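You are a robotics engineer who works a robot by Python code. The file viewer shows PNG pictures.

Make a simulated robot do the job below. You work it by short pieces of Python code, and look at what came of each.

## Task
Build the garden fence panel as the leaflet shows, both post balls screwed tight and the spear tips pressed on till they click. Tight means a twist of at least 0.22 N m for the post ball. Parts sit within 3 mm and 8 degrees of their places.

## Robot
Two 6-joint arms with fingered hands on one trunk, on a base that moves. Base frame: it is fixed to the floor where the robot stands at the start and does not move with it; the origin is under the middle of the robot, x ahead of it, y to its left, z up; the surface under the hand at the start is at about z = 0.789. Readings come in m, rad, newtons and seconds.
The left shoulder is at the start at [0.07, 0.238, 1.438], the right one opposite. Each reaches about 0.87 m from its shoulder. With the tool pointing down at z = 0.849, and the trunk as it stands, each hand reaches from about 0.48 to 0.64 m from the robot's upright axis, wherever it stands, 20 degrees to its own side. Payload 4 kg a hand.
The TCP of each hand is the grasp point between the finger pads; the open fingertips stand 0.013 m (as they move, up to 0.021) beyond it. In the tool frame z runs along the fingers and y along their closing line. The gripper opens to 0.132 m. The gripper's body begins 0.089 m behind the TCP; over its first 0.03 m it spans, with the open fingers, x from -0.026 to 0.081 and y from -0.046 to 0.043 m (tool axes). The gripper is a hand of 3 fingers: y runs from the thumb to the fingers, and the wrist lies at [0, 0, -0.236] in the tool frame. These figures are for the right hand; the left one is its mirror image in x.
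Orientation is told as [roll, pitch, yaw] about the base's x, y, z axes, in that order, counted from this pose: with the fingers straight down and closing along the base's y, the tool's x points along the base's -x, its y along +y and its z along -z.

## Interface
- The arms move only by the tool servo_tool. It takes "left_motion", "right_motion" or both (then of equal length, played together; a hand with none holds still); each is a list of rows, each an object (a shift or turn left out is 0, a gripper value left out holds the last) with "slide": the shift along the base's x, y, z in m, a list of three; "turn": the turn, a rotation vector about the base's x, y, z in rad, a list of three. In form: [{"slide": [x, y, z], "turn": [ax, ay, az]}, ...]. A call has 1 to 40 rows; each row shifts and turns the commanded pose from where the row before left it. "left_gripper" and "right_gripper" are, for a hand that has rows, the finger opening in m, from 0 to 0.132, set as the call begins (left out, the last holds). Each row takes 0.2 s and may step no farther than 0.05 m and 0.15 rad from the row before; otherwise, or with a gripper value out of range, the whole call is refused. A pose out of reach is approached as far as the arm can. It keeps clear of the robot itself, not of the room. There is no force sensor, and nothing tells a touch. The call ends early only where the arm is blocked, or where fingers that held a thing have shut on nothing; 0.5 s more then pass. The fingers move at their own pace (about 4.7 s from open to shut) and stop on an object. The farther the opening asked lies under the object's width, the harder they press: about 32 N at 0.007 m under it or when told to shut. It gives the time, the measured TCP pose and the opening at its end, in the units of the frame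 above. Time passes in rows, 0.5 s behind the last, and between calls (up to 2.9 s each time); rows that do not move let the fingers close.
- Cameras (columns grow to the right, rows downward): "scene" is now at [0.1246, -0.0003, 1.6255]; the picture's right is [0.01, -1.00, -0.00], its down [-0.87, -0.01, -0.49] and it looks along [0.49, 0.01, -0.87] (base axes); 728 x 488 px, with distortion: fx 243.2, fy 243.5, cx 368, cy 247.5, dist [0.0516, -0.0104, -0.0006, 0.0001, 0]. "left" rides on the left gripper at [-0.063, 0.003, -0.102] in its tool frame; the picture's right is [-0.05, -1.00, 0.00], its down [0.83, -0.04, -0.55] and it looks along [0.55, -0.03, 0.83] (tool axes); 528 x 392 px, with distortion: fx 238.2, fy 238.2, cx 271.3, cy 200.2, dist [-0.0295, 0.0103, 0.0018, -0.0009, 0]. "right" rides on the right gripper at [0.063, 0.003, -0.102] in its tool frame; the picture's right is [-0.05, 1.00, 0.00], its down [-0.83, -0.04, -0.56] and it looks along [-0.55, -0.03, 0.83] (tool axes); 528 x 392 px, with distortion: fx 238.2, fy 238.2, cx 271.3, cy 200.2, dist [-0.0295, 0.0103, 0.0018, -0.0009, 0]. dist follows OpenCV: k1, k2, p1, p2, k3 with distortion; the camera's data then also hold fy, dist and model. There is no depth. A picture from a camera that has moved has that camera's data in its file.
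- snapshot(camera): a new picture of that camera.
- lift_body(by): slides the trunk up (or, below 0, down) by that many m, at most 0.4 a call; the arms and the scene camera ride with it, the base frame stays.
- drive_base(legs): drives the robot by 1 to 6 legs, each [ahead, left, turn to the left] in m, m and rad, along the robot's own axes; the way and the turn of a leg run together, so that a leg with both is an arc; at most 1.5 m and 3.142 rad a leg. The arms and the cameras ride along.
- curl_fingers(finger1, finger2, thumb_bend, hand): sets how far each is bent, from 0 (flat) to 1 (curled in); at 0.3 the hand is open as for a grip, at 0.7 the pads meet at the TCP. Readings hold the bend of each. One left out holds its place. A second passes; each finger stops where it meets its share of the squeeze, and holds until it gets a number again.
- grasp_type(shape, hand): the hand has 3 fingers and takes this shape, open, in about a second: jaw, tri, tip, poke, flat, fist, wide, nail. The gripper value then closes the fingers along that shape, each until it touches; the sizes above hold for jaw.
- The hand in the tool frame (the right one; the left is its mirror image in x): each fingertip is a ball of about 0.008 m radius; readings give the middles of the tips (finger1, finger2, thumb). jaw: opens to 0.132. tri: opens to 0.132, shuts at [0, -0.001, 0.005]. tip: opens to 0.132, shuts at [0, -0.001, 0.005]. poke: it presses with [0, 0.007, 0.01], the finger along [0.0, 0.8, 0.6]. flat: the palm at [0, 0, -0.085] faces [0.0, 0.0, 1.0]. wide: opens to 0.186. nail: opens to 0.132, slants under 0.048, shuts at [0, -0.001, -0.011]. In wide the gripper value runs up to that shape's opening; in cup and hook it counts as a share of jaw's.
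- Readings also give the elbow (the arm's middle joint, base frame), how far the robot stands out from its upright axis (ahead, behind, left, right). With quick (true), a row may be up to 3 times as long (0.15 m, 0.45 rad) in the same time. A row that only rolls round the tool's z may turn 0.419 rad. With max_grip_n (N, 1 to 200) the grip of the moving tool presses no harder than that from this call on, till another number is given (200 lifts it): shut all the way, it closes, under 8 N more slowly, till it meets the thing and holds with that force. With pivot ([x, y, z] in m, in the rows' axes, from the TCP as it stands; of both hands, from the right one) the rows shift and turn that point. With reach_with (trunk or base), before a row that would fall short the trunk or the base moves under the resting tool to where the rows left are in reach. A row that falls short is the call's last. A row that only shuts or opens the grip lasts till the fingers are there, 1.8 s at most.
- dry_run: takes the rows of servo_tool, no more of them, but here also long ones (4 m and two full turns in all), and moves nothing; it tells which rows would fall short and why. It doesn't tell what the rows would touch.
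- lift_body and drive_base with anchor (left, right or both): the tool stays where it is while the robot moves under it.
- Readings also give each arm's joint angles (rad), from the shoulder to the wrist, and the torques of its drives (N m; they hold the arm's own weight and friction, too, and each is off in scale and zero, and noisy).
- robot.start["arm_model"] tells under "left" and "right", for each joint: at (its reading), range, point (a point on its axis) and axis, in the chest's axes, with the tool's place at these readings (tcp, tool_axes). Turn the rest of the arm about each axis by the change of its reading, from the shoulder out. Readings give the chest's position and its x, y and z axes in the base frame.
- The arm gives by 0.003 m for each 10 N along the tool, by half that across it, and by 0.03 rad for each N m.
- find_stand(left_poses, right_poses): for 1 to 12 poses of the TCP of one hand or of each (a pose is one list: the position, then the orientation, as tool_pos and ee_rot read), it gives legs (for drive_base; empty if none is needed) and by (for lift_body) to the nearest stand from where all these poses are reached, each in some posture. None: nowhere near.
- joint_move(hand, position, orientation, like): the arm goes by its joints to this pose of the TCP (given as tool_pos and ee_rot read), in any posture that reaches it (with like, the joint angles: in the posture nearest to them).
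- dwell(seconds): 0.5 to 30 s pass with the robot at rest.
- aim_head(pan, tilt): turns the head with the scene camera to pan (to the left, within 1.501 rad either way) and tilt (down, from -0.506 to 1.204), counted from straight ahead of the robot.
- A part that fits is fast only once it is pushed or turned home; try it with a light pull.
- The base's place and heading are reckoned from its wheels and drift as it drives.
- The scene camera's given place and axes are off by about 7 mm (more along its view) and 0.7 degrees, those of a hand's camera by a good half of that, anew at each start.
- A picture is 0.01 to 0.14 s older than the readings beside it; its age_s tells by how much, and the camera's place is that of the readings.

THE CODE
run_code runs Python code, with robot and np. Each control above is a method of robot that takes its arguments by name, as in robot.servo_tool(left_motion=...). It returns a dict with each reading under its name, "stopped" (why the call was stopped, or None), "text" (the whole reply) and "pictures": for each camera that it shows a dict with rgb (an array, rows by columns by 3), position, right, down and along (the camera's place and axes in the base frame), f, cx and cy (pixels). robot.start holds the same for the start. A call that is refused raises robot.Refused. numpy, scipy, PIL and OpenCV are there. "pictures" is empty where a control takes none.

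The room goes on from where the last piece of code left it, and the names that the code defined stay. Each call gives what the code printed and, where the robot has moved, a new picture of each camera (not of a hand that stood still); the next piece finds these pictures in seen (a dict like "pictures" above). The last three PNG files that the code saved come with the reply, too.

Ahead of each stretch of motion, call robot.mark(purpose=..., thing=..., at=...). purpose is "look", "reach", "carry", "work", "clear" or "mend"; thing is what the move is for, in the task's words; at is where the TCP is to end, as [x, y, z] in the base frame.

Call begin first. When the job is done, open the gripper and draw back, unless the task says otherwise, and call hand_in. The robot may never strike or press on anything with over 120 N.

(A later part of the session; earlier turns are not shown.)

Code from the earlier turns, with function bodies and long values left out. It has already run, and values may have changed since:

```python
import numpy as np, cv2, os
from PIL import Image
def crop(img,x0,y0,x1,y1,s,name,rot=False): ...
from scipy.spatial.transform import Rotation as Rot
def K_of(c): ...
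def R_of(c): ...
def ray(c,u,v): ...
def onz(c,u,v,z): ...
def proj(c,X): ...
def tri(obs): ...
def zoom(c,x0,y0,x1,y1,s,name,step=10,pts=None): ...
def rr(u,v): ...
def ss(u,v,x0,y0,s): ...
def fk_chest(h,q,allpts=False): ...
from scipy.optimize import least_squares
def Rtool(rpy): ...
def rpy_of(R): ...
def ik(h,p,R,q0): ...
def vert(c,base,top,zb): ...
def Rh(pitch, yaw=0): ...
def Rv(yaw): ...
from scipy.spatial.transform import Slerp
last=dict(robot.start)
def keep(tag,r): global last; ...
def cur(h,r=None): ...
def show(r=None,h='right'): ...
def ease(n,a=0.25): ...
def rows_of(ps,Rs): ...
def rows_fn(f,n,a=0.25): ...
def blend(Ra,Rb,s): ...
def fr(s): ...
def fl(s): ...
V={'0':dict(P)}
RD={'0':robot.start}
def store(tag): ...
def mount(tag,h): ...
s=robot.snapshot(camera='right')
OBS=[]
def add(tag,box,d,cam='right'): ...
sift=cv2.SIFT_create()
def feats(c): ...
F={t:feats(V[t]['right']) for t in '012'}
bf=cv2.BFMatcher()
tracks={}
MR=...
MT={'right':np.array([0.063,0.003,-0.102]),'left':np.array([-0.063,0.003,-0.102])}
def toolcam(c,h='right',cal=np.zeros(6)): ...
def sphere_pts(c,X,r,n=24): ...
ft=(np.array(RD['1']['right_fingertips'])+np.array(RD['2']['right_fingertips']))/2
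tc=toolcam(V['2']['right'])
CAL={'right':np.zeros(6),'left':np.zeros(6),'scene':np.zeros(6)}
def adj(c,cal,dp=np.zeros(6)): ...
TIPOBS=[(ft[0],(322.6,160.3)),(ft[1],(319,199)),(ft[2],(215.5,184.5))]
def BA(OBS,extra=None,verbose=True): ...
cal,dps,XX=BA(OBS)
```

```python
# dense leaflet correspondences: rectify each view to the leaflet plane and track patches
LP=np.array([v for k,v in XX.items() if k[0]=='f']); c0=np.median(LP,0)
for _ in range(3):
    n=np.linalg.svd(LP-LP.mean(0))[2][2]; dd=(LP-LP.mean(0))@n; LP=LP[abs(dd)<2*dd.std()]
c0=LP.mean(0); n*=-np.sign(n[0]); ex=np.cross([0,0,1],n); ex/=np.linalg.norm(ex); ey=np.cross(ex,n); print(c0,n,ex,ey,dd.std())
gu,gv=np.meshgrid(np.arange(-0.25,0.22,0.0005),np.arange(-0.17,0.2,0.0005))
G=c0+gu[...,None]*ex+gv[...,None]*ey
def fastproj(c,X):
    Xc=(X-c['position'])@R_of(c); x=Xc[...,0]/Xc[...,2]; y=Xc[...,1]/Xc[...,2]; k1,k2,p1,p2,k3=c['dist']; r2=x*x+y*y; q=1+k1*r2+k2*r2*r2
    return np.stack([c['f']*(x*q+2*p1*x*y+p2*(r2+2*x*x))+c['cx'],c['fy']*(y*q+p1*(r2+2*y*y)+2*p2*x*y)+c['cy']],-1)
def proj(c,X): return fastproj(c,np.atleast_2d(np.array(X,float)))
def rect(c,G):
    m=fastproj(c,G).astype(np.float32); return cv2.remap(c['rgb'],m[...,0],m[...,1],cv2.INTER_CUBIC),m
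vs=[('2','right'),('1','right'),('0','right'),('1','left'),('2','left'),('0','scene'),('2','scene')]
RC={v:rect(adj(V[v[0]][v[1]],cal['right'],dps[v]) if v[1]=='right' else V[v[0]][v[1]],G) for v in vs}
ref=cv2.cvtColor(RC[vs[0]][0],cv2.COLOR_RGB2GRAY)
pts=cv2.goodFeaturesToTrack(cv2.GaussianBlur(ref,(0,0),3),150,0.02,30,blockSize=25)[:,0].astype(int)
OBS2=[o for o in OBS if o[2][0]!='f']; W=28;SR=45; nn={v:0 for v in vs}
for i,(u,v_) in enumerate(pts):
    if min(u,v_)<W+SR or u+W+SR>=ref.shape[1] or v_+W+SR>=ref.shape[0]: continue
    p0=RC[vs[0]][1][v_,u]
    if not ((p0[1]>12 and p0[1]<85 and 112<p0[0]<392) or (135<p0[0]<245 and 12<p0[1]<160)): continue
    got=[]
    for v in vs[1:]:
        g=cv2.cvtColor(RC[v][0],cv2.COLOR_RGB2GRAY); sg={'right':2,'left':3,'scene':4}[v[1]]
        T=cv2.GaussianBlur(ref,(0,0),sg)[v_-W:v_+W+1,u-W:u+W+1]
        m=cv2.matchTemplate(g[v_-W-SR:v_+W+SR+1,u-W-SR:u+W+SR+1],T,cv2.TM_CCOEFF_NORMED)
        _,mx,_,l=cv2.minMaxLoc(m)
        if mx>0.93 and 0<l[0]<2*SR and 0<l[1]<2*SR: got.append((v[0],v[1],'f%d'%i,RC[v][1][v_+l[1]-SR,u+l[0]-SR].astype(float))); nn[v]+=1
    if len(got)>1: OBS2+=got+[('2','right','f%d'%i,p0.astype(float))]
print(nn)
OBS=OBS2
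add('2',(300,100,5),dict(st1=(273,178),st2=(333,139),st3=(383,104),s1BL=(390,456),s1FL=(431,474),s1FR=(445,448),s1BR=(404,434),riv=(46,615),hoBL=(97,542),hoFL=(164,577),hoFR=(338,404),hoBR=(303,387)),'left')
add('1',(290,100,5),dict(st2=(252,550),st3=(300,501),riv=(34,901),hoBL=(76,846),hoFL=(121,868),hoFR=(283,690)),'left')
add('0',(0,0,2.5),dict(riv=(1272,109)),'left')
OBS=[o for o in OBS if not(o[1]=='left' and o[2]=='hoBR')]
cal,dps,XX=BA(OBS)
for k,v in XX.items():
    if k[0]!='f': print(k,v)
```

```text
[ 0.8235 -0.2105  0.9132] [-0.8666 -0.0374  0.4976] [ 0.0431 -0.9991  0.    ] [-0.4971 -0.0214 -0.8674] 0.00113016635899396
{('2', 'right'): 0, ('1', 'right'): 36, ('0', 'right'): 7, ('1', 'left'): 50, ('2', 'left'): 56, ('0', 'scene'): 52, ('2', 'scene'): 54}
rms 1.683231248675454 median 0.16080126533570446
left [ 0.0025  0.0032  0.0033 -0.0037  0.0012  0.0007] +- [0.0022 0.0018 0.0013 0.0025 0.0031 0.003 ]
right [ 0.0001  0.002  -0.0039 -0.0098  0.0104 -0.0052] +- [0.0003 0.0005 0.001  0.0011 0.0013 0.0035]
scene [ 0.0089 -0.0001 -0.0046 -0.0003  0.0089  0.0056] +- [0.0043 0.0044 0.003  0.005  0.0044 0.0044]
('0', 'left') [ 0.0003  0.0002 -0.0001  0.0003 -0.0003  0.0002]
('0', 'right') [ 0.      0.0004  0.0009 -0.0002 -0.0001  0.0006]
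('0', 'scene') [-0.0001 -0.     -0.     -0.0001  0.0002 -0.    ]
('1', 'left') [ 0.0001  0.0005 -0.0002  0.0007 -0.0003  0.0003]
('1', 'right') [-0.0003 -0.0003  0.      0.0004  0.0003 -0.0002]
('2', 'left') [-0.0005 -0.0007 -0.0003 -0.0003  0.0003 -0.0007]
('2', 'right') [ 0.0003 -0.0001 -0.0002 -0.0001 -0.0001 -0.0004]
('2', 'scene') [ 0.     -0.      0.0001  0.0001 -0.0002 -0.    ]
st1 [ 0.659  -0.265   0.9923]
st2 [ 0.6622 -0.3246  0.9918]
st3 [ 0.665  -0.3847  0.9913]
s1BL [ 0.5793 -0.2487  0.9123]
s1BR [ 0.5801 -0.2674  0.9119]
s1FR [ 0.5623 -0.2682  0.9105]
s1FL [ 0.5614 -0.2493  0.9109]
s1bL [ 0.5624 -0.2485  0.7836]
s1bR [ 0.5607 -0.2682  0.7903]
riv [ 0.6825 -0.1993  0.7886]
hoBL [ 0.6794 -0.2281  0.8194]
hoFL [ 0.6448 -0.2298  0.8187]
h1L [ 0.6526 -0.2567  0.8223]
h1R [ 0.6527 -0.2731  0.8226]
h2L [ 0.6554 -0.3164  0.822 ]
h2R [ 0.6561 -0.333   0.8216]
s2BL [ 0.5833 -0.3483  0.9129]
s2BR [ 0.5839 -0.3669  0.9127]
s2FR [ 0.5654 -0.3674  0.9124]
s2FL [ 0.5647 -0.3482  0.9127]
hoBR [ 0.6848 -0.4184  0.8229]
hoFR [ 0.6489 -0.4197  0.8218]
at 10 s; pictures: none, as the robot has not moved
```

```python
def resid(OBS,cal,dps,XX): return [np.linalg.norm(proj(adj(V[t][c],cal[c],dps[(t,c)]),XX[k])[0]-p) if k in XX else 0 for t,c,k,p in OBS]
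e=resid(OBS,cal,dps,XX); print([(o[:3],round(x,1)) for o,x in zip(OBS,e) if x>1])
OBS=[o for o,x in zip(OBS,e) if x<1.5 or (o[1]=='right' and x<3)]
CAL.update(cal); cal,dps,XX=BA(OBS); CAL.update(cal)
print({k:v for k,v in XX.items() if k[:2] in('st','h1','h2','ri') or k[:3]=='s1b'})
def path(p0,R0_,wps,v=0.035,w=0.12,rad=0.03,a=0.25,nmin=3):
    """rows through waypoints (pos,R), corners rounded, eased speed"""
    ps=[np.array(p0,float)]+[np.array(x[0],float) for x in wps]; Rs=[R0_]
    for x in wps: Rs.append(Rs[-1] if x[1] is None else x[1])
    L=np.array([max(np.linalg.norm(ps[i+1]-ps[i]),v/w*Rot.from_matrix(Rs[i+1]@Rs[i].T).magnitude(),1e-6) for i in range(len(wps))]); S=np.r_[0,np.cumsum(L)]
    sl=Slerp(S,Rot.from_matrix(np.array(Rs))); ps=np.array(ps)
    lin=lambda s: np.array([np.interp(s,S,ps[:,k]) for k in range(3)])
    def f(u):
        s=min(u*S[-1],S[-1]); p=lin(s)
        for i in range(1,len(ps)-1):
            r=min(rad,L[i-1]/2,L[i]/2)
            if abs(s-S[i])<r:
                t=(s-S[i]+r)/(2*r); p=(1-t)**2*lin(S[i]-r)+2*t*(1-t)*ps[i]+t*t*lin(S[i]+r)
        return p,sl(s).as_matrix()
    n=nmin
    while np.diff(ease(n,a)).max()*S[-1]>v: n+=1
    return rows_fn(f,n,a)
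def best(h='right',r=None,pic=None):
    """tool pose: mean of the reading and of the camera's given pose"""
    p,R=cur(h,r); c=pic if pic is not None else robot.snapshot(camera=h)['pictures'][h]
    R2=R_of(c)@MR[h].T; p2=c['position']-R2@MT[h]
    return (p+p2)/2,blend(R,R2,0.5)
def go(wps,h='right',grip=None,tag='',v=0.035,w=0.12,rad=0.03,a=0.25,nmin=3,**kw):
    p,R=best(h); rows=path(p,R,wps,v,w,rad,a,nmin)
    d=robot.dry_run(**{h+'_motion':rows})
    if 'every row is in reach' not in d['text']: raise RuntimeError(d['text'])
    if grip is not None: kw[h+'_gripper']=grip
    show(keep(tag,robot.servo_tool(**{h+'_motion':rows},**kw)),h); return last
def rel(d,n=3,turn=(0,0,0),h='right',grip=None,**kw):
    e=np.diff(ease(n)); rows=[{'slide':(np.array(d)*x).tolist(),'turn':(np.array(turn)*x).tolist()} for x in e]
    if grip is not None: kw[h+'_gripper']=grip
    show(keep('rel',robot.servo_tool(**{h+'_motion':rows},**kw)),h); return last
def grip(wd,h='right',n=1,**kw):
    show(keep('grip',robot.servo_tool(**{h+'_motion':[{'slide':[0,0,0]}]*n,h+'_gripper':wd},**kw)),h); print(last[h+'_fingertips']); return last
def cam(h='right',tag=None):
    c=V[tag][h] if tag else robot.snapshot(camera=h)['pictures'][h]
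    return adj(c,CAL[h])
Rg=Rh(np.radians(9),np.radians(2.9))
b1=np.r_[XX['st1'][:2]+[0.0004,0],0.956]; pg=b1-0.0047*Rg[:,2]+0.0005*Rg[:,1]
robot.mark(purpose='reach',thing='first bar',at=pg.tolist())
go([(pg-0.03*Rg[:,2],Rg),(pg,Rg)],grip=0.028,v=0.02)
```

```text
[(('1', 'right', 'hoFL'), np.float64(1.2)), (('1', 'right', 'f50'), np.float64(5.7)), (('0', 'right', 'f50'), np.float64(7.4)), (('2', 'right', 'f50'), np.float64(3.1)), (('0', 'right', 'f55'), np.float64(9.7)), (('2', 'left', 'f55'), np.float64(4.6)), (('1', 'right', 'f127'), np.float64(7.7)), (('2', 'left', 's1FR'), np.float64(1.6)), (('1', 'left', 'hoBL'), np.float64(1.4)), (('1', 'left', 'hoFL'), np.float64(1.6))]
rms 0.36695813238766184 median 0.13829600233157285
left [ 0.0023  0.0032  0.0034 -0.0036  0.0011  0.0004] +- [0.0022 0.0018 0.0013 0.0025 0.0031 0.003 ]
right [ 0.0001  0.0019 -0.004  -0.01    0.0105 -0.005 ] +- [0.0003 0.0005 0.001  0.0011 0.0013 0.0035]
scene [ 0.0086  0.     -0.005  -0.0003  0.009   0.0055] +- [0.0043 0.0044 0.003  0.005  0.0044 0.0043]
('0', 'left') [ 0.0003  0.0002 -0.0001  0.0002 -0.0003  0.0003]
('0', 'right') [-0.0001  0.0004  0.0009 -0.0001 -0.0001  0.0005]
('0', 'scene') [-0.0001 -0.     -0.     -0.0002  0.0002  0.    ]
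('1', 'left') [ 0.0002  0.0005 -0.0003  0.0006 -0.0004  0.0003]
('1', 'right') [-0.0002 -0.0003  0.0001  0.0002  0.0004 -0.0002]
('2', 'left') [-0.0005 -0.0006 -0.0002 -0.0002  0.0005 -0.0006]
('2', 'right') [ 0.0003 -0.0001 -0.0003 -0.     -0.0002 -0.0002]
('2', 'scene') [ 0.0001 -0.      0.      0.0001 -0.0002 -0.0001]
{'st1': array([ 0.6592, -0.265 ,  0.9923]), 'st2': array([ 0.6624, -0.3246,  0.9917]), 'st3': array([ 0.6653, -0.3848,  0.9912]), 's1bL': array([ 0.5604, -0.2491,  0.7895]), 's1bR': array([ 0.5606, -0.2681,  0.7902]), 'riv': array([ 0.6826, -0.1992,  0.7884]), 'h1L': array([ 0.6526, -0.2566,  0.8223]), 'h1R': array([ 0.6527, -0.273 ,  0.8225]), 'h2L': array([ 0.6554, -0.3164,  0.8218]), 'h2R': array([ 0.6561, -0.333 ,  0.8215])}
t 11.9 stopped: None | pos [0.656, -0.2644, 0.9572] rot [0.009, 1.413, -3.082] w 0.0274 | q [0.065, 0.164, 0.0, 1.93, 0.157, -0.576, 1.59] | tq [8.31, 1.88, 0.77, 6.58, 0.04, 0.98, -0.04] | base [-0.0016, -0.0028, 0.001] chest [0.0022, -0.001, 1.2075]
at 12 s; pictures: scene, right
```

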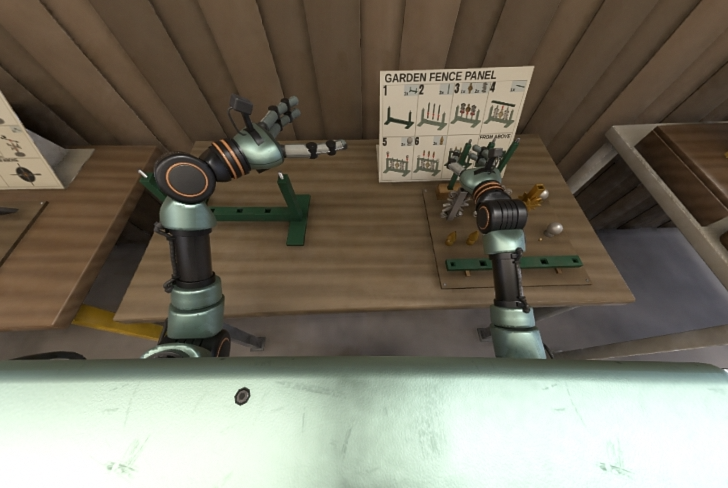

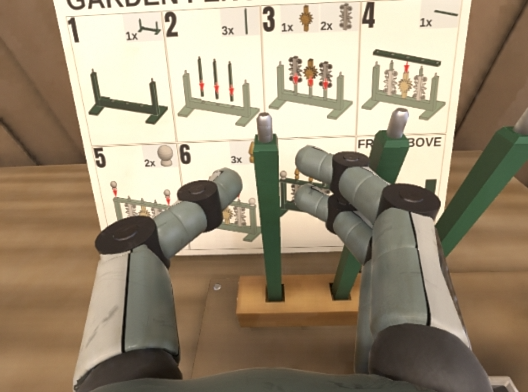

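```python
def store(tag,cams=('right','left','scene')):
    V[tag]={c:robot.snapshot(camera=c)['pictures'][c] for c in cams}; RD[tag]=last
store('3')
p,R=best(); print(p,p-pg); tips=np.array(last['right_fingertips'])@R.T+p; print(tips)
c=cam('right','3'); zoom(c,205,100,420,330,4,'a.png',pts=proj(c,[XX[k] for k in ('st1','st2','riv','h1L','h1R','h2L','h2R','hoBL','hoFL')]))
c=cam('left','3'); zoom(c,315,115,440,225,8,'b.png',pts=proj(c,list(tips)+[XX['st1']]))
```

```text
[ 0.6554 -0.2654  0.9571] [0.0004 0.0003 0.0004]
[[ 0.6651 -0.2864  0.9681]
 [ 0.6609 -0.2875  0.9444]
 [ 0.6581 -0.2426  0.9564]]
at 12 s; pictures: a.png, b.png
```

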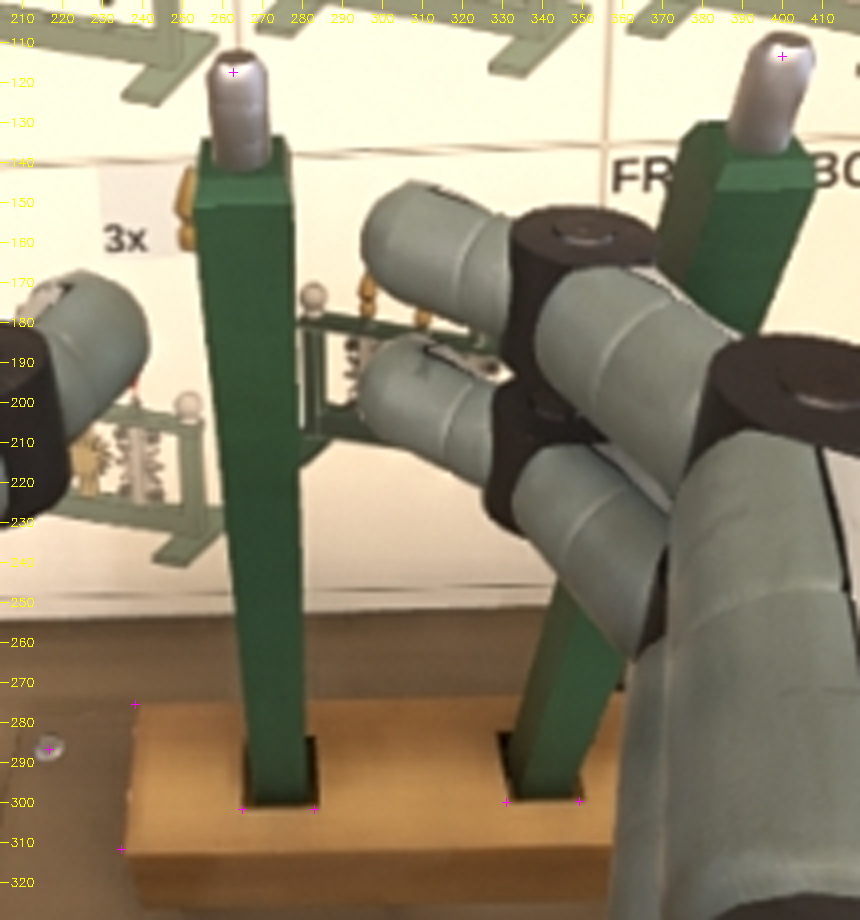

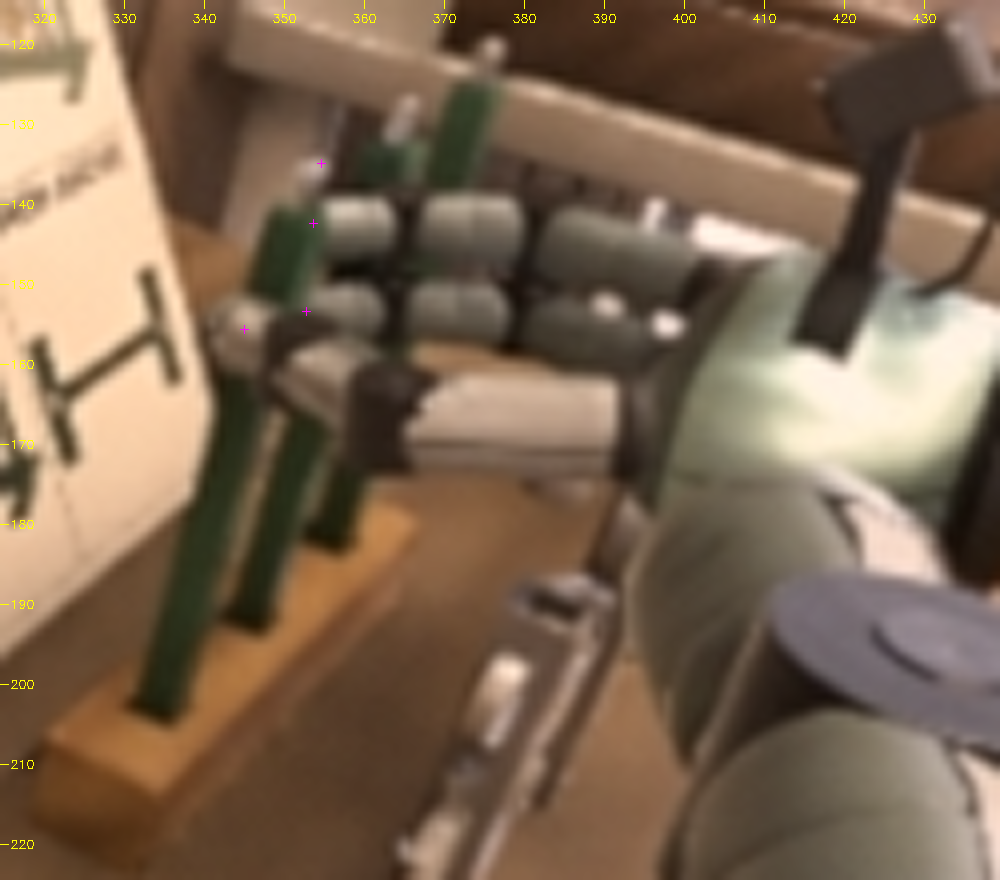

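```python
add('3',(205,100,4),dict(st1=(237,56),st2=(790,39),riv=(49,748),hoBL=(137,706),hoFL=(124,856),h1L=(246,808),h1R=(317,806),h2L=(510,802),h2R=(582,800)))
cal,dps,XX=BA(OBS); CAL.update(cal)
print({k:v for k,v in XX.items() if k[:2] in('st','h1','h2','ri') or k[:3]=='s1b'})
grip(0.0,max_grip_n=20)
store('4')
zoom(V['4']['right'],205,100,420,330,4,'a.png')
```

```text
rms 0.393381117543455 median 0.1501151322136301
left [ 0.0031  0.0029  0.0037 -0.0039  0.001   0.0004] +- [0.0022 0.0018 0.0013 0.0025 0.0031 0.003 ]
right [ 0.0001  0.0021 -0.0038 -0.0094  0.0104 -0.0046] +- [0.0003 0.0005 0.0009 0.0011 0.0012 0.0034]
scene [ 0.0092 -0.0003 -0.0045 -0.0004  0.0089  0.0055] +- [0.0043 0.0044 0.0029 0.005  0.0044 0.0043]
('0', 'left') [ 0.0002  0.     -0.      0.0001 -0.0002  0.0002]
('0', 'right') [-0.0002  0.0005  0.0013 -0.0002 -0.0003  0.0006]
('0', 'scene') [-0.0001 -0.     -0.0001 -0.0001  0.0003  0.    ]
('1', 'left') [ 0.0003  0.0005 -0.0004  0.0007 -0.0004  0.0004]
('1', 'right') [-0.0004 -0.0004  0.0001 -0.      0.0006 -0.0001]
('2', 'left') [-0.0004 -0.0006 -0.     -0.0003  0.0005 -0.0005]
('2', 'right') [ 0.0003 -0.0002  0.0002 -0.0004  0.0003 -0.0001]
('2', 'scene') [ 0.0001 -0.      0.0001  0.0001 -0.0003 -0.0001]
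('3', 'right') [ 0.0002  0.0003 -0.0013  0.0008 -0.0008 -0.0004]
{'st1': array([ 0.6588, -0.2652,  0.9928]), 'st2': array([ 0.6622, -0.3245,  0.9922]), 'st3': array([ 0.6649, -0.3847,  0.9916]), 's1bL': array([ 0.5603, -0.2492,  0.7903]), 's1bR': array([ 0.5605, -0.2682,  0.7909]), 'riv': array([ 0.6824, -0.1994,  0.7891]), 'h1L': array([ 0.6524, -0.257 ,  0.8228]), 'h1R': array([ 0.6533, -0.2731,  0.8221]), 'h2L': array([ 0.655 , -0.3164,  0.8226]), 'h2R': array([ 0.6562, -0.3329,  0.8215])}
t 13.4 stopped: None | pos [0.6551, -0.2651, 0.9567] rot [0.009, 1.41, -3.082] w 0.0085 | q [0.065, 0.164, 0.0, 1.929, 0.157, -0.574, 1.59] | tq [7.94, 2.0, 0.81, 6.98, 0.08, 1.0, 0.0] | base [-0.0016, -0.0028, 0.001] chest [0.0022, -0.001, 1.2075]
[[0.0126, 0.0104, 0.0048], [-0.0128, 0.0101, 0.0042], [0.0003, -0.0134, 0.0036]]
at 13 s; pictures: scene, right, a.png
```

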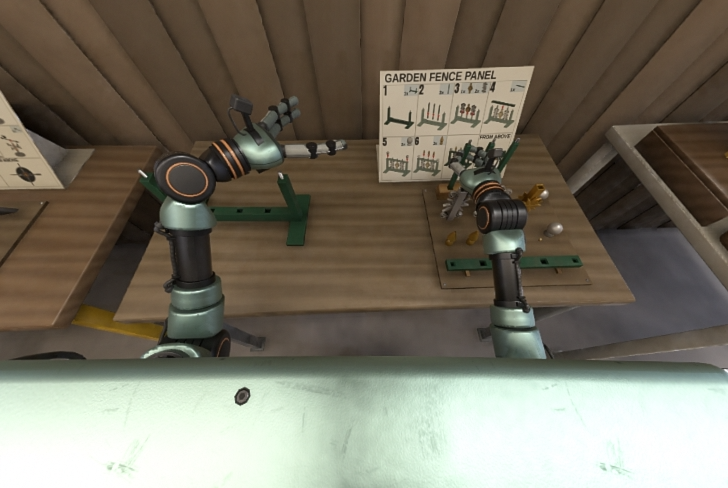

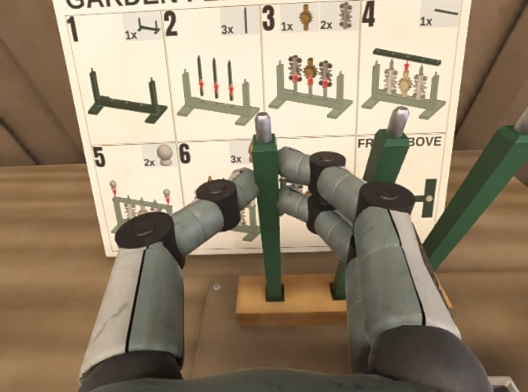

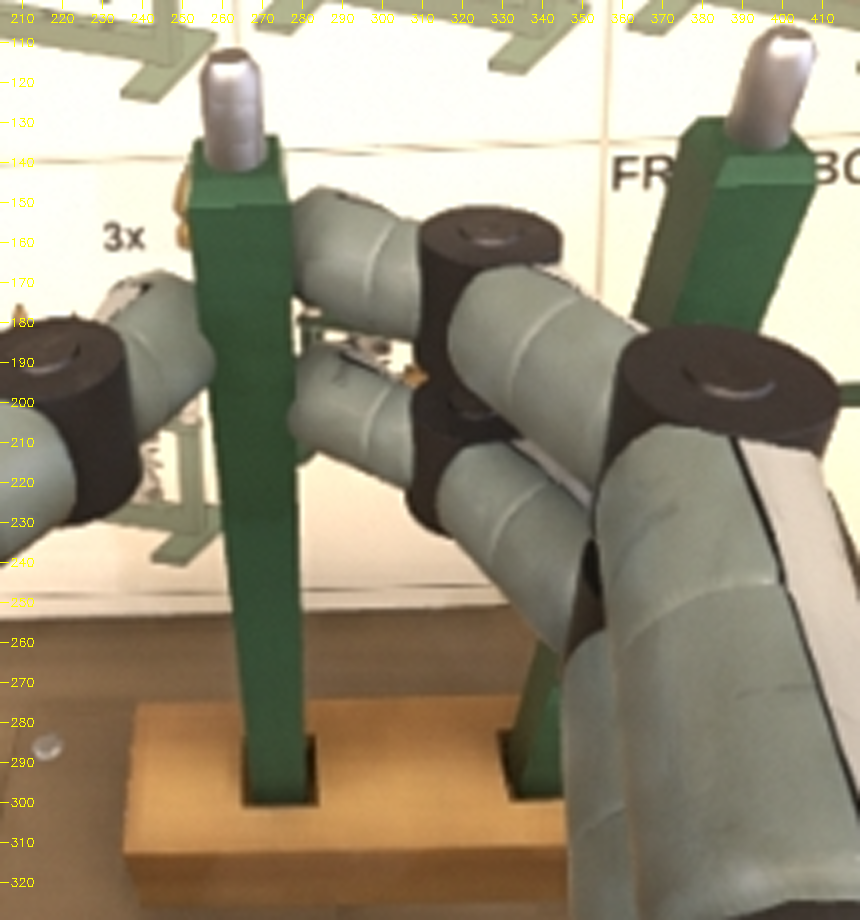

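```python
robot.mark(purpose='carry',thing='first bar',at=[0.567,0.437,0.975])
rel([0,0,0.11],n=8)
store('5')
zoom(V['5']['right'],225,100,325,330,4,'a.png')
zoom(V['5']['left'],320,60,420,220,6,'b.png')
```

```text
t 15.4 stopped: None | pos [0.6555, -0.2643, 1.0662] rot [0.008, 1.41, -3.084] w 0.0083 | q [0.236, 0.211, 0.0, 2.103, 0.164, -0.916, 1.658] | tq [9.95, 2.91, 0.75, 6.43, 0.02, 1.12, 0.01] | base [-0.0016, -0.0028, 0.001] chest [0.0025, -0.0011, 1.2075]
at 15 s; pictures: scene, right, a.png, b.png
```

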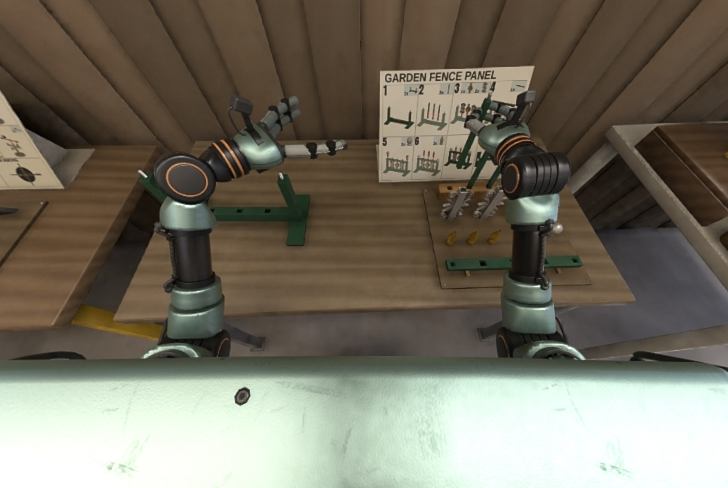

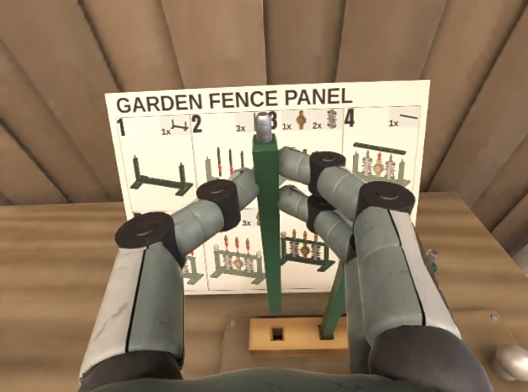

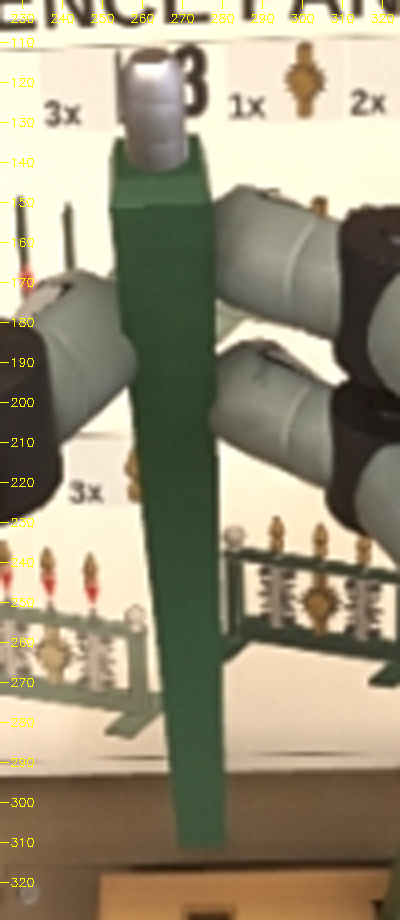

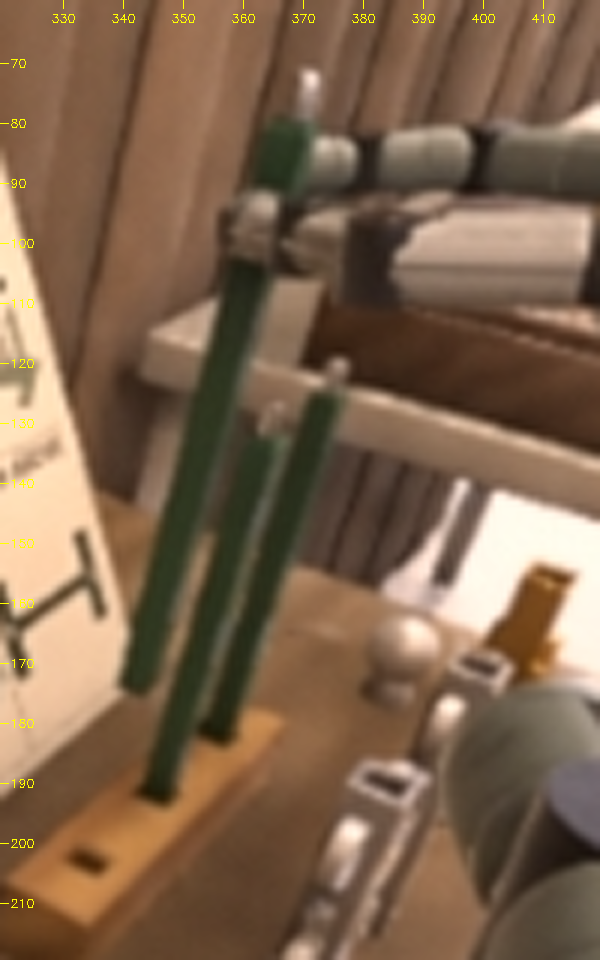

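```python
cR,cL=cam('right','5'),cam('left','5')
print('bottom FL',tri([(cR,269.0,311.2),(cL,343.3,175.3)]))
print('stud',tri([(cR,262.6,113.2),(cL,371.3,71.3)]))
print(best())
r=keep('drive',robot.drive_base(legs=[[-0.03,0.66,0]])); show(); print(r['text'][:400])
store('6')
```

```text
bottom FL (array([ 0.656 , -0.2595,  0.904 ]), [0.0006837870958901852, 0.0006837870958904119])
stud (array([ 0.6604, -0.2659,  1.1019]), [4.8722007177027356e-05, 4.872200717681172e-05])
(array([ 0.6557, -0.2658,  1.0656]), array([[ 0.1599,  0.0501,  0.9859],
       [ 0.0092, -0.9987,  0.0492],
       [ 0.9871,  0.0012, -0.1601]]))
t 19.2 stopped: None | pos [0.6251, 0.3953, 1.0655] rot [0.0, 1.411, -3.089] w 0.0083 | q [0.234, 0.213, 0.0, 2.105, 0.164, -0.916, 1.658] | tq [9.64, 2.87, 0.68, 6.37, 0.09, 1.18, -0.01] | base [-0.031, 0.6628, 0.002] chest [-0.028, 0.6607, 1.207]
t: 19.2
left_tool_pos: [0.5252, 0.7567, 1.1031]
left_ee_rot: [0.012, -1.486, -0.849]
left_width: 0.132
left_shape: jaw
left_bend: [0.3, 0.3, 0.3]
left_fingertips: [[-0.013, 0.0742, 0.005], [0.012, 0.0743, 0.0054], [-0.0005, -0.0744, 0.0042]]
left_joint angles: [0.215, 0.213, 0.0, 2.213, 1.063, -1.08, 1.093]
left_joint torques: [9.84, 2.5, -1.5, 7.81, 0.3, 0.75, 0.21]
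left_elbow: [0.1343, 0.9686, 0
at 19 s; pictures: scene, right, left
```

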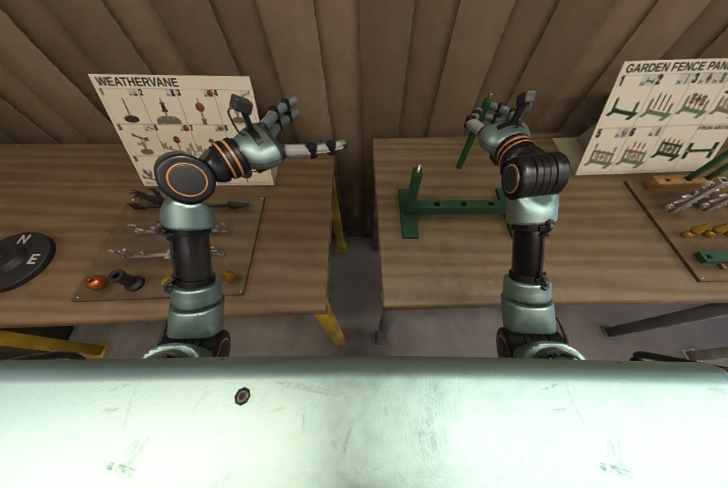

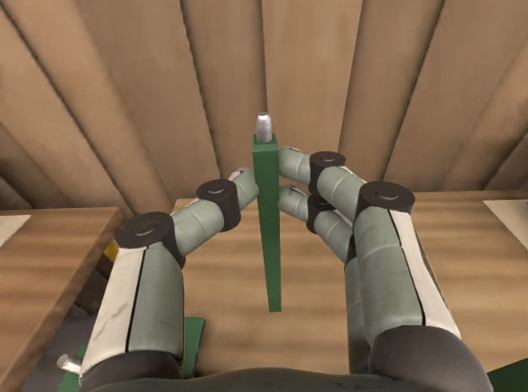

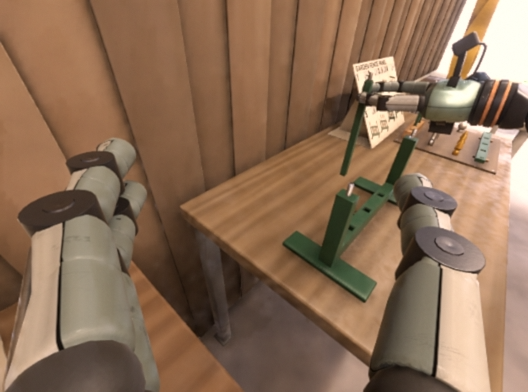

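```python
def Rz(a): return Rot.from_euler('z',a).as_matrix()
def box_edges(lo,hi):
    E=[]
    for ax in range(3):
        o=[i for i in range(3) if i!=ax]
        for a in (lo,hi):
            for b in (lo,hi):
                p=np.zeros(3);p[o[0]]=a[o[0]];p[o[1]]=b[o[1]];q=p.copy();p[ax]=lo[ax];q[ax]=hi[ax];E.append((p,q))
    return E
def sq(cx,cy,z,hx,hy=None):
    hy=hy or hx; c=[np.array([cx+a*hx,cy+b*hy,z]) for a,b in((-1,-1),(1,-1),(1,1),(-1,1))]; return [(c[i],c[(i+1)%4]) for i in range(4)]
def hidden(o,X,boxes):
    h=np.zeros(len(X),bool); d=X-o
    for lo,hi in boxes:
        t1=(np.array(lo)+2e-4-o)/(d+1e-12);t2=(np.array(hi)-2e-4-o)/(d+1e-12)
        a=np.minimum(t1,t2).max(1);b=np.maximum(t1,t2).min(1); h|=(a<b)&(a<1)&(b>0)
    return h
from scipy.ndimage import map_coordinates
def isgreen(c): return (c[...,1]>c[...,0]*1.04+3)&(c[...,1]>c[...,2]*1.17)
def samples(c,E,boxes,R,t,sp=3):
    I=[];U=[]
    for i,(p,q) in enumerate(E):
        a,b=proj(c,[R@p+t,R@q+t]); L=np.linalg.norm(a-b)
        if L<4 or L>900: continue
        n=max(2,min(14,int(L/sp))); m=min(0.3,2/L)
        for u in np.linspace(m,1-m,n): I.append(i);U.append(u)
    I=np.array(I);U=np.array(U)[:,None];A=np.array(E); X=A[I,0]*(1-U)+A[I,1]*U
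    ok=~hidden(R.T@(c['position']-t),X,boxes); px=proj(c,X@R.T+t); H,W_=c['rgb'].shape[:2]
    Xc=(X@R.T+t-c['position'])@R_of(c)
    ok&=(px[:,0]>4)&(px[:,0]<W_-5)&(px[:,1]>4)&(px[:,1]<H-5)&(Xc[:,2]>0.45*np.linalg.norm(Xc,axis=1))
    return I[ok],U[ok]
def search(c,E,R,t,I,U,k,col=isgreen,thr=5):
    A=np.array(E); X=A[I,0]*(1-U)+A[I,1]*U; px=proj(c,X@R.T+t); d=proj(c,(X+0.01*(A[I,1]-A[I,0]))@R.T+t)-px
    n=np.c_[-d[:,1],d[:,0]]/np.linalg.norm(d,axis=1)[:,None]; s=np.arange(-k-2,k+2.01,0.25)
    Q=px[:,None]+s[None,:,None]*n[:,None]; img=c['rgb'].astype(float)
    pr=np.stack([map_coordinates(img[...,j],[Q[...,1],Q[...,0]],order=3,mode='nearest') for j in range(3)],-1)
    g=np.zeros(pr.shape[:2]); g[:,2:-2]=np.linalg.norm(pr[:,4:]-pr[:,:-4],axis=-1); g0=g.copy()
    gm=col(pr) if col else np.ones(g.shape,bool); m=np.zeros_like(gm); m[:,8:-8]=gm[:,:-16]|gm[:,16:]
    pk=np.zeros_like(m); pk[:,1:-1]=(g[:,1:-1]>=g[:,2:])&(g[:,1:-1]>=g[:,:-2])
    g=g*m*pk; j=(g*np.exp(-0.5*(s/(0.9*k))**2)).argmax(1); gg=g[np.arange(len(j)),j]; ok=gg>thr
    return ok,px+s[j][:,None]*n,n,np.minimum(gg/25,1)
def fit(model,par,free,views,ks=(6,4,2.5,1.5,1.5),col=isgreen,verbose=True):
    """model(par,i)->E,boxes,R,t ; free: dict name->prior sigma"""
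    par=dict(par); names=list(free); x0=np.array([par[k] for k in names]); sg=np.array([free[k] for k in names])
    for k in ks:
        D=[]
        for i,c in enumerate(views):
            E,B,R,t=model(par,i); I,U=samples(c,E,B,R,t); ok,q,n,w=search(c,E,R,t,I,U,k,col); D.append((I[ok],U[ok],q[ok],n[ok],w[ok]))
        def f(x):
            p=dict(par);p.update(zip(names,x)); r=[(x-x0)/sg]
            for i,c in enumerate(views):
                E,B,R,t=model(p,i); I,U,q,n,w=D[i]; A=np.array(E)
                if len(I): r.append(((proj(c,(A[I,0]*(1-U)+A[I,1]*U)@R.T+t)-q)*n).sum(1)*w/0.5)
            return np.concatenate(r)
        s=least_squares(f,[par[k_] for k_ in names],loss='cauchy',f_scale=max(1,k/2),x_scale=sg); par.update(zip(names,s.x))
    if verbose: print({k:round(float(par[k]),4) for k in names},'n',[len(d[0]) for d in D],'med',round(float(np.median(abs(s.fun[len(names):])))*0.5,2))
    return par
def overlay(c,mods,name=None,s=4,pad=12,box=None):
    segs=[]
    for E,B,R,t in mods:
        for p,q in E:
            X=p+np.linspace(0,1,21)[:,None]*(q-p); h=hidden(R.T@(c['position']-t),X,B); px=proj(c,X@R.T+t)
            Xc=(X@R.T+t-c['position'])@R_of(c); h|=Xc[:,2]<0.45*np.linalg.norm(Xc,axis=1)
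            segs+=[(px[i],px[i+1]) for i in range(0,20) if not(h[i] or h[i+1])]
    a=np.array(segs).reshape(-1,2); H,W_=c['rgb'].shape[:2]
    x0,y0=np.maximum(a.min(0)-pad,0).astype(int); x1,y1=np.minimum(a.max(0)+pad,[W_,H]).astype(int)
    if box: x0,y0,x1,y1=box
    z=cv2.resize(c['rgb'][y0:y1,x0:x1],None,fx=s,fy=s,interpolation=cv2.INTER_CUBIC).copy(); z2=z.copy()
    for p,q in segs: cv2.line(z2,tuple((((p-[x0,y0]+.5)*s-.5)*16).astype(int).tolist()),tuple((((q-[x0,y0]+.5)*s-.5)*16).astype(int).tolist()),(255,0,255),1,cv2.LINE_AA,4)
    z=cv2.addWeighted(z,0.35,z2,0.65,0); cv2.putText(z,'%d,%d x%d'%(x0,y0,s),(2,12),0,0.45,(255,255,0),1)
    if name: Image.fromarray(z).save(name)
    return z
def side(ims,name):
    H=max(i.shape[0] for i in ims); Image.fromarray(np.hstack([np.pad(i,((0,H-i.shape[0]),(0,4),(0,0))) for i in ims])).save(name)
def frame_geom(p):
    s=p['s']; w=p['w']; L=2*s
    B=[((-w,-L-p['pw'],p['zr0']),(w,L+p['pw'],p['zr']))]; E=[e for e in box_edges(*map(np.array,((-w,-L+p['pw'],p['zr0']),(w,L-p['pw'],p['zr'])))) if e[0][2]==e[1][2] and (e[0][2]==p['zr'] or e[0][0]==e[1][0])]
    for g in (-1,1):
        b=(np.array([-w,g*L-p['pw'],p['zf']]),np.array([w,g*L+p['pw'],p['zp']])); B.append(b)
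        E+=[e for e in box_edges(b[0]*[1,1,0]+[0,0,p['zr']],b[1]) if max(e[0][2],e[1][2])>p['zr']]
        b=(np.array([-p['fl'],g*L-p['fw'],p['z0']]),np.array([p['fl'],g*L+p['fw'],p['zf']])); B.append(b); E+=box_edges(*b)
    for k in p.get('holes',(-1,0,1)): E+=sq(0,k*s,p['zr'],p['h'])
    return E,B
def frame_model(p,i):
    j=p['vi'][i] if 'vi' in p else ''
    return (*frame_geom(p),Rz(p['a'+j]),np.array([p['x'+j],p['y'+j],p.get('dz',0)]))
FP=dict(s=0.0775,w=0.014,pw=0.010,zr0=0.815,zr=0.835,zp=0.96,zf=0.798,z0=0.788,fl=0.09,fw=0.023,h=0.008,x0=0.569,y0=0.357,a0=0.012,x=0.569,y=0.357,a=0.012,vi=['0','0','0','',''])
vs=[cam('left','0'),cam('scene','1'),cam('scene','2'),cam('left','6'),cam('scene','6')]
FP=fit(frame_model,FP,dict(x0=.01,y0=.01,a0=.03,x=.02,y=.02,a=.03),vs,ks=(6,6,4,3))
FP=fit(frame_model,FP,dict(x0=.01,y0=.01,a0=.03,x=.02,y=.02,a=.03,s=.002,w=.002,pw=.002,zr0=.01,zr=.01,zp=.01,zf=.005,z0=.003,fl=.005,fw=.003,h=.002),vs,ks=(3,2,1.5,1.5))
side([overlay(vs[i],[frame_model(FP,i)],s=5) for i in (3,4)],'a.png'); overlay(vs[0],[frame_model(FP,0)],'b.png',s=3);
```

```text
{'x0': 0.5653, 'y0': 0.3564, 'a0': 0.0122, 'x': 0.5624, 'y': 0.3777, 'a': 0.0086} n [161, 185, 165, 203, 159] med 0.67
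{'x0': 0.563, 'y0': 0.3614, 'a0': 0.0117, 'x': 0.5639, 'y': 0.368, 'a': 0.0075, 's': 0.0795, 'w': 0.0142, 'pw': 0.0109, 'zr0': 0.8269, 'zr': 0.8266, 'zp': 0.9531, 'zf': 0.7901, 'z0': 0.7821, 'fl': 0.093, 'fw': 0.0247, 'h': 0.0077} n [154, 193, 172, 199, 165] med 0.25
at 19 s; pictures: a.png, b.png
```

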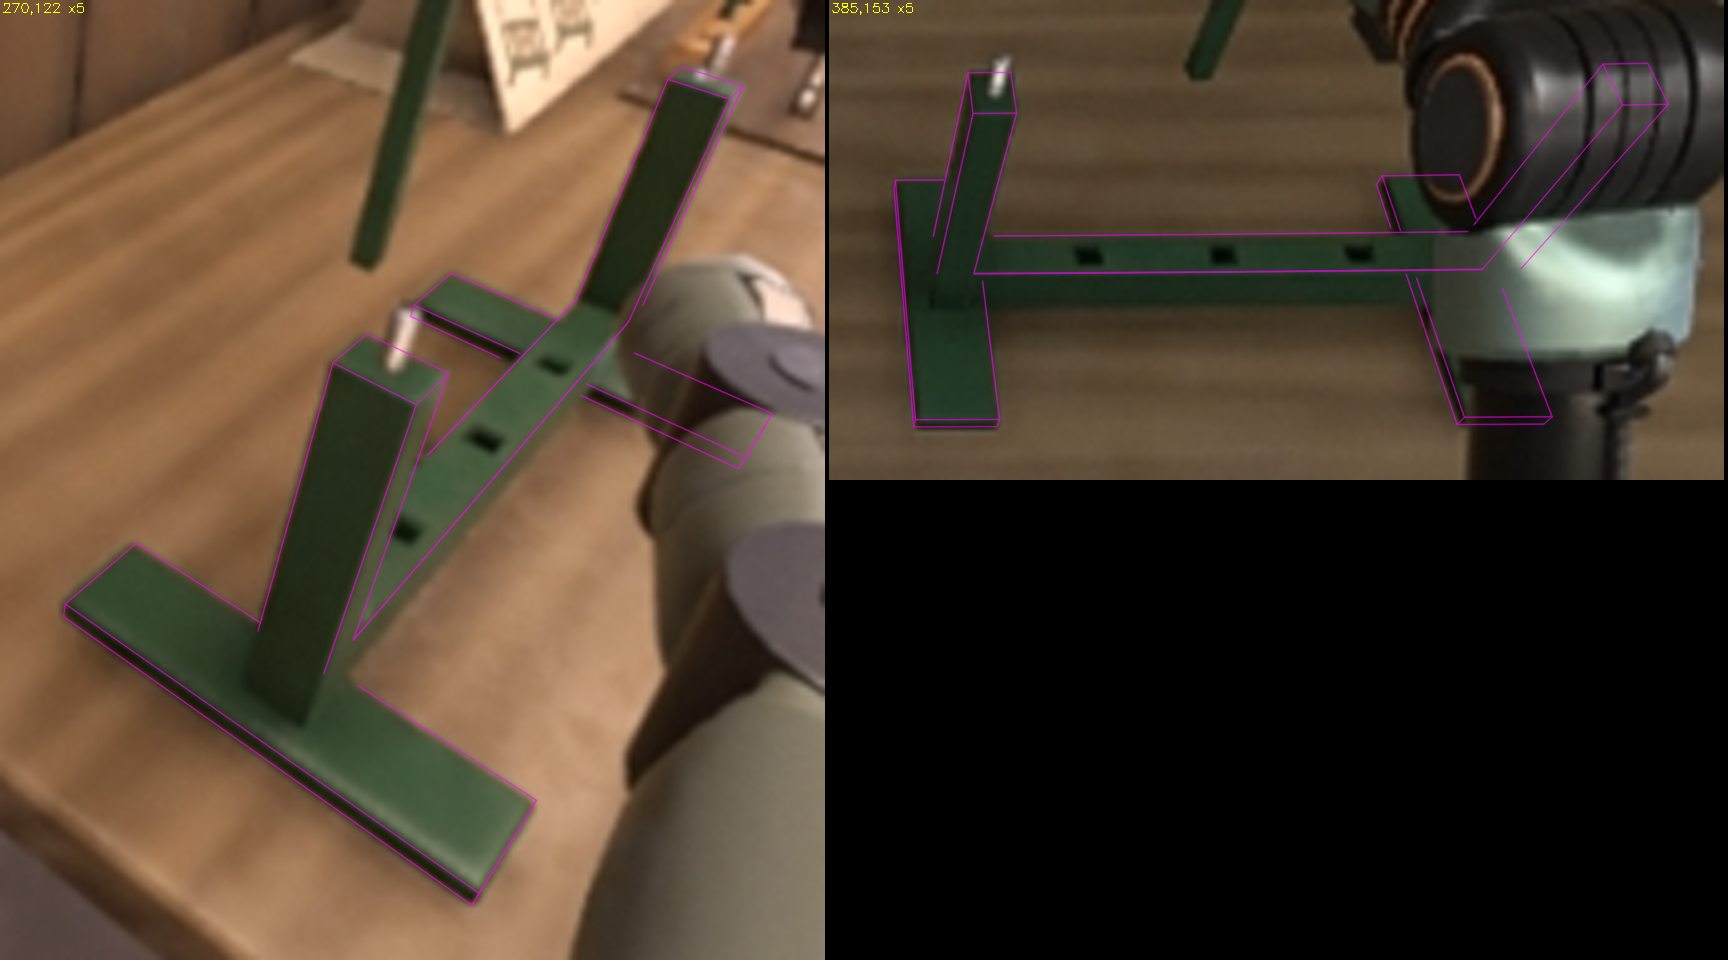

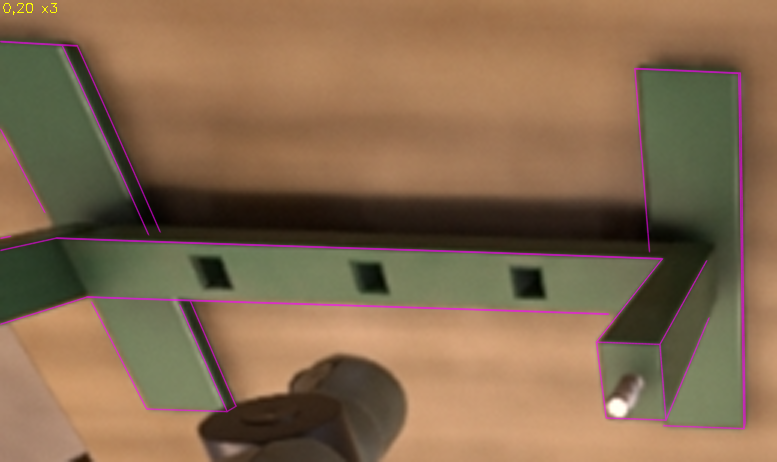

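```python
FP['zr0']=0.795
ALLF=dict(s=.002,w=.002,pw=.002,zr0=.003,zr=.01,zp=.01,zf=.005,z0=.003,fl=.005,fw=.003,h=.002)
FP=fit(frame_model,FP,dict(x0=.01,y0=.01,a0=.03,x=.02,y=.02,a=.03,**ALLF),vs,ks=(3,2,1.5,1.5))
def hole(k,z=None,p=None):
    p=p or FP; return Rz(p['a'])@np.array([0,k*p['s'],0])+[p['x'],p['y'],p['zr'] if z is None else z]
# bar in the hand: origin at bottom centre
BL=0.183
def bar_model(p,i):
    b=(np.array([-p['hw'],-p['hw'],0]),np.array([p['hw'],p['hw'],p['L']]))
    return box_edges(*b),[b],Rot.from_euler('zxy',[p['a'],p['rx'],p['ry']]).as_matrix(),np.array([p['x'],p['y'],p['z']])
p,R=best()
BP=dict(hw=0.0055,L=0.180,x=p[0]+0.005,y=p[1],z=p[2]-0.1616,a=0.05,rx=0,ry=0)
vb=[cam(c,'6') for c in ('right','left','scene')]
BP=fit(bar_model,BP,dict(hw=.001,L=.003,x=.005,y=.005,z=.002,a=.03,rx=.03,ry=.03),vb,ks=(3,2,1.5,1.5)); print(p)
side([overlay(c,[bar_model(BP,0)],s=4 if i==0 else 7) for i,c in enumerate(vb)],'a.png')
```

```text
{'x0': 0.5629, 'y0': 0.3614, 'a0': 0.0114, 'x': 0.564, 'y': 0.3678, 'a': 0.0078, 's': 0.0795, 'w': 0.0142, 'pw': 0.0108, 'zr0': 0.7953, 'zr': 0.8264, 'zp': 0.953, 'zf': 0.79, 'z0': 0.782, 'fl': 0.0931, 'fw': 0.0248, 'h': 0.0076} n [145, 180, 163, 182, 155] med 0.25
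{'hw': 0.006, 'L': 0.18, 'x': 0.6303, 'y': 0.3962, 'z': 0.9041, 'a': 0.0407, 'rx': 0.0048, 'ry': -0.0034} n [61, 18, 37] med 0.15
[0.6249 0.3946 1.0657]
at 19 s; pictures: a.png
```

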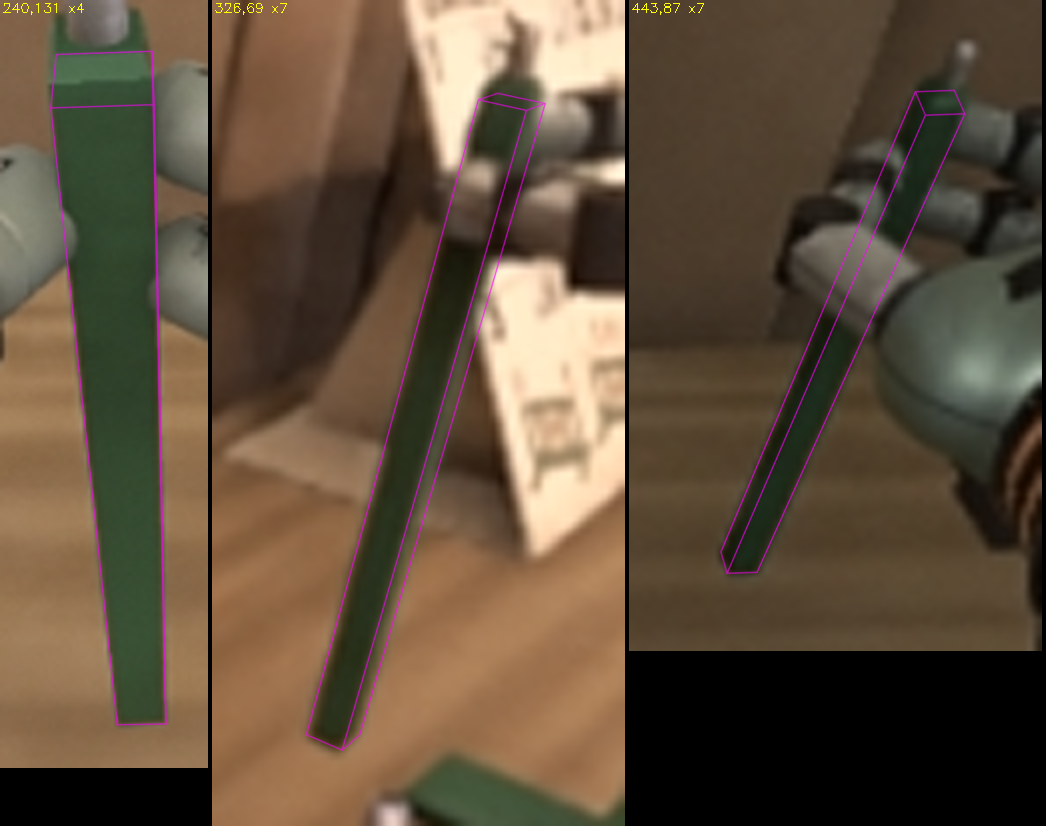

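```python
def target_for(pObj,RObj,pT,RT,h='right'):
    p,R=best(h); dR=RT@RObj.T; return pT+dR@(p-pObj),dR@R
_,_,Rb,tb=bar_model(BP,0)
p,R=best(); INH=(R.T@(tb-p),R.T@Rb)
pt,Rt=target_for(tb,Rb,hole(1)+[0,0,0.014],Rz(FP['a']))
go([(pt+[0,0,0.03],Rt),(pt,Rt)],v=0.025)
store('7')
def bar_from_hand(INH):
    p,R=best(); e=Rot.from_matrix(R@INH[1]).as_euler('zxy'); t=p+R@INH[0]
    return dict(hw=0.006,L=0.1835,x=t[0],y=t[1],z=t[2],a=e[0],rx=e[1],ry=e[2])
def check_bar(tag,k):
    global BP,FP
    vb=[cam(c,tag) for c in ('right','left','scene')]
    BP=fit(bar_model,bar_from_hand(INH),dict(x=.002,y=.002,z=.001,a=.02,rx=.01,ry=.01),vb,ks=(2,1.5,1.2))
    FP.pop('vi',None)
    FP=fit(frame_model,FP,dict(x=.005,y=.005,a=.02,dz=.004),vb,ks=(3,2,1.5,1.5))
    print('hole-bar',hole(k)+[0,0,FP['dz']]-bar_model(BP,0)[3])
    ims=[]
    for c in vb:
        u,v=proj(c,hole(k))[0].astype(int); ims.append(overlay(c,[bar_model(BP,0),frame_model(FP,0)],s=7,box=(u-28,v-35,u+28,v+25)))
    side(ims,'a.png')
FP['dz']=0
check_bar('7',1)
```

```text
t 20.9 stopped: None | pos [0.5591, 0.4499, 1.0021] rot [0.025, 1.407, -3.101] w 0.0083 | q [-0.072, -0.143, 0.0, 2.244, 0.005, -0.764, 1.419] | tq [5.99, -0.99, 0.7, 6.84, 0.26, 1.12, -0.02] | base [-0.031, 0.663, 0.002] chest [-0.0295, 0.662, 1.2088]
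{'x': 0.5625, 'y': 0.4504, 'z': 0.8416, 'a': 0.0121, 'rx': -0.0, 'ry': -0.0097} n [65, 31, 35] med 0.26
{'x': 0.5632, 'y': 0.3676, 'a': 0.0079, 'dz': 0.0004} n [139, 140, 192] med 0.26
hole-bar [ 0.0001 -0.0033 -0.0149]
at 21 s; pictures: scene, right, a.png
```

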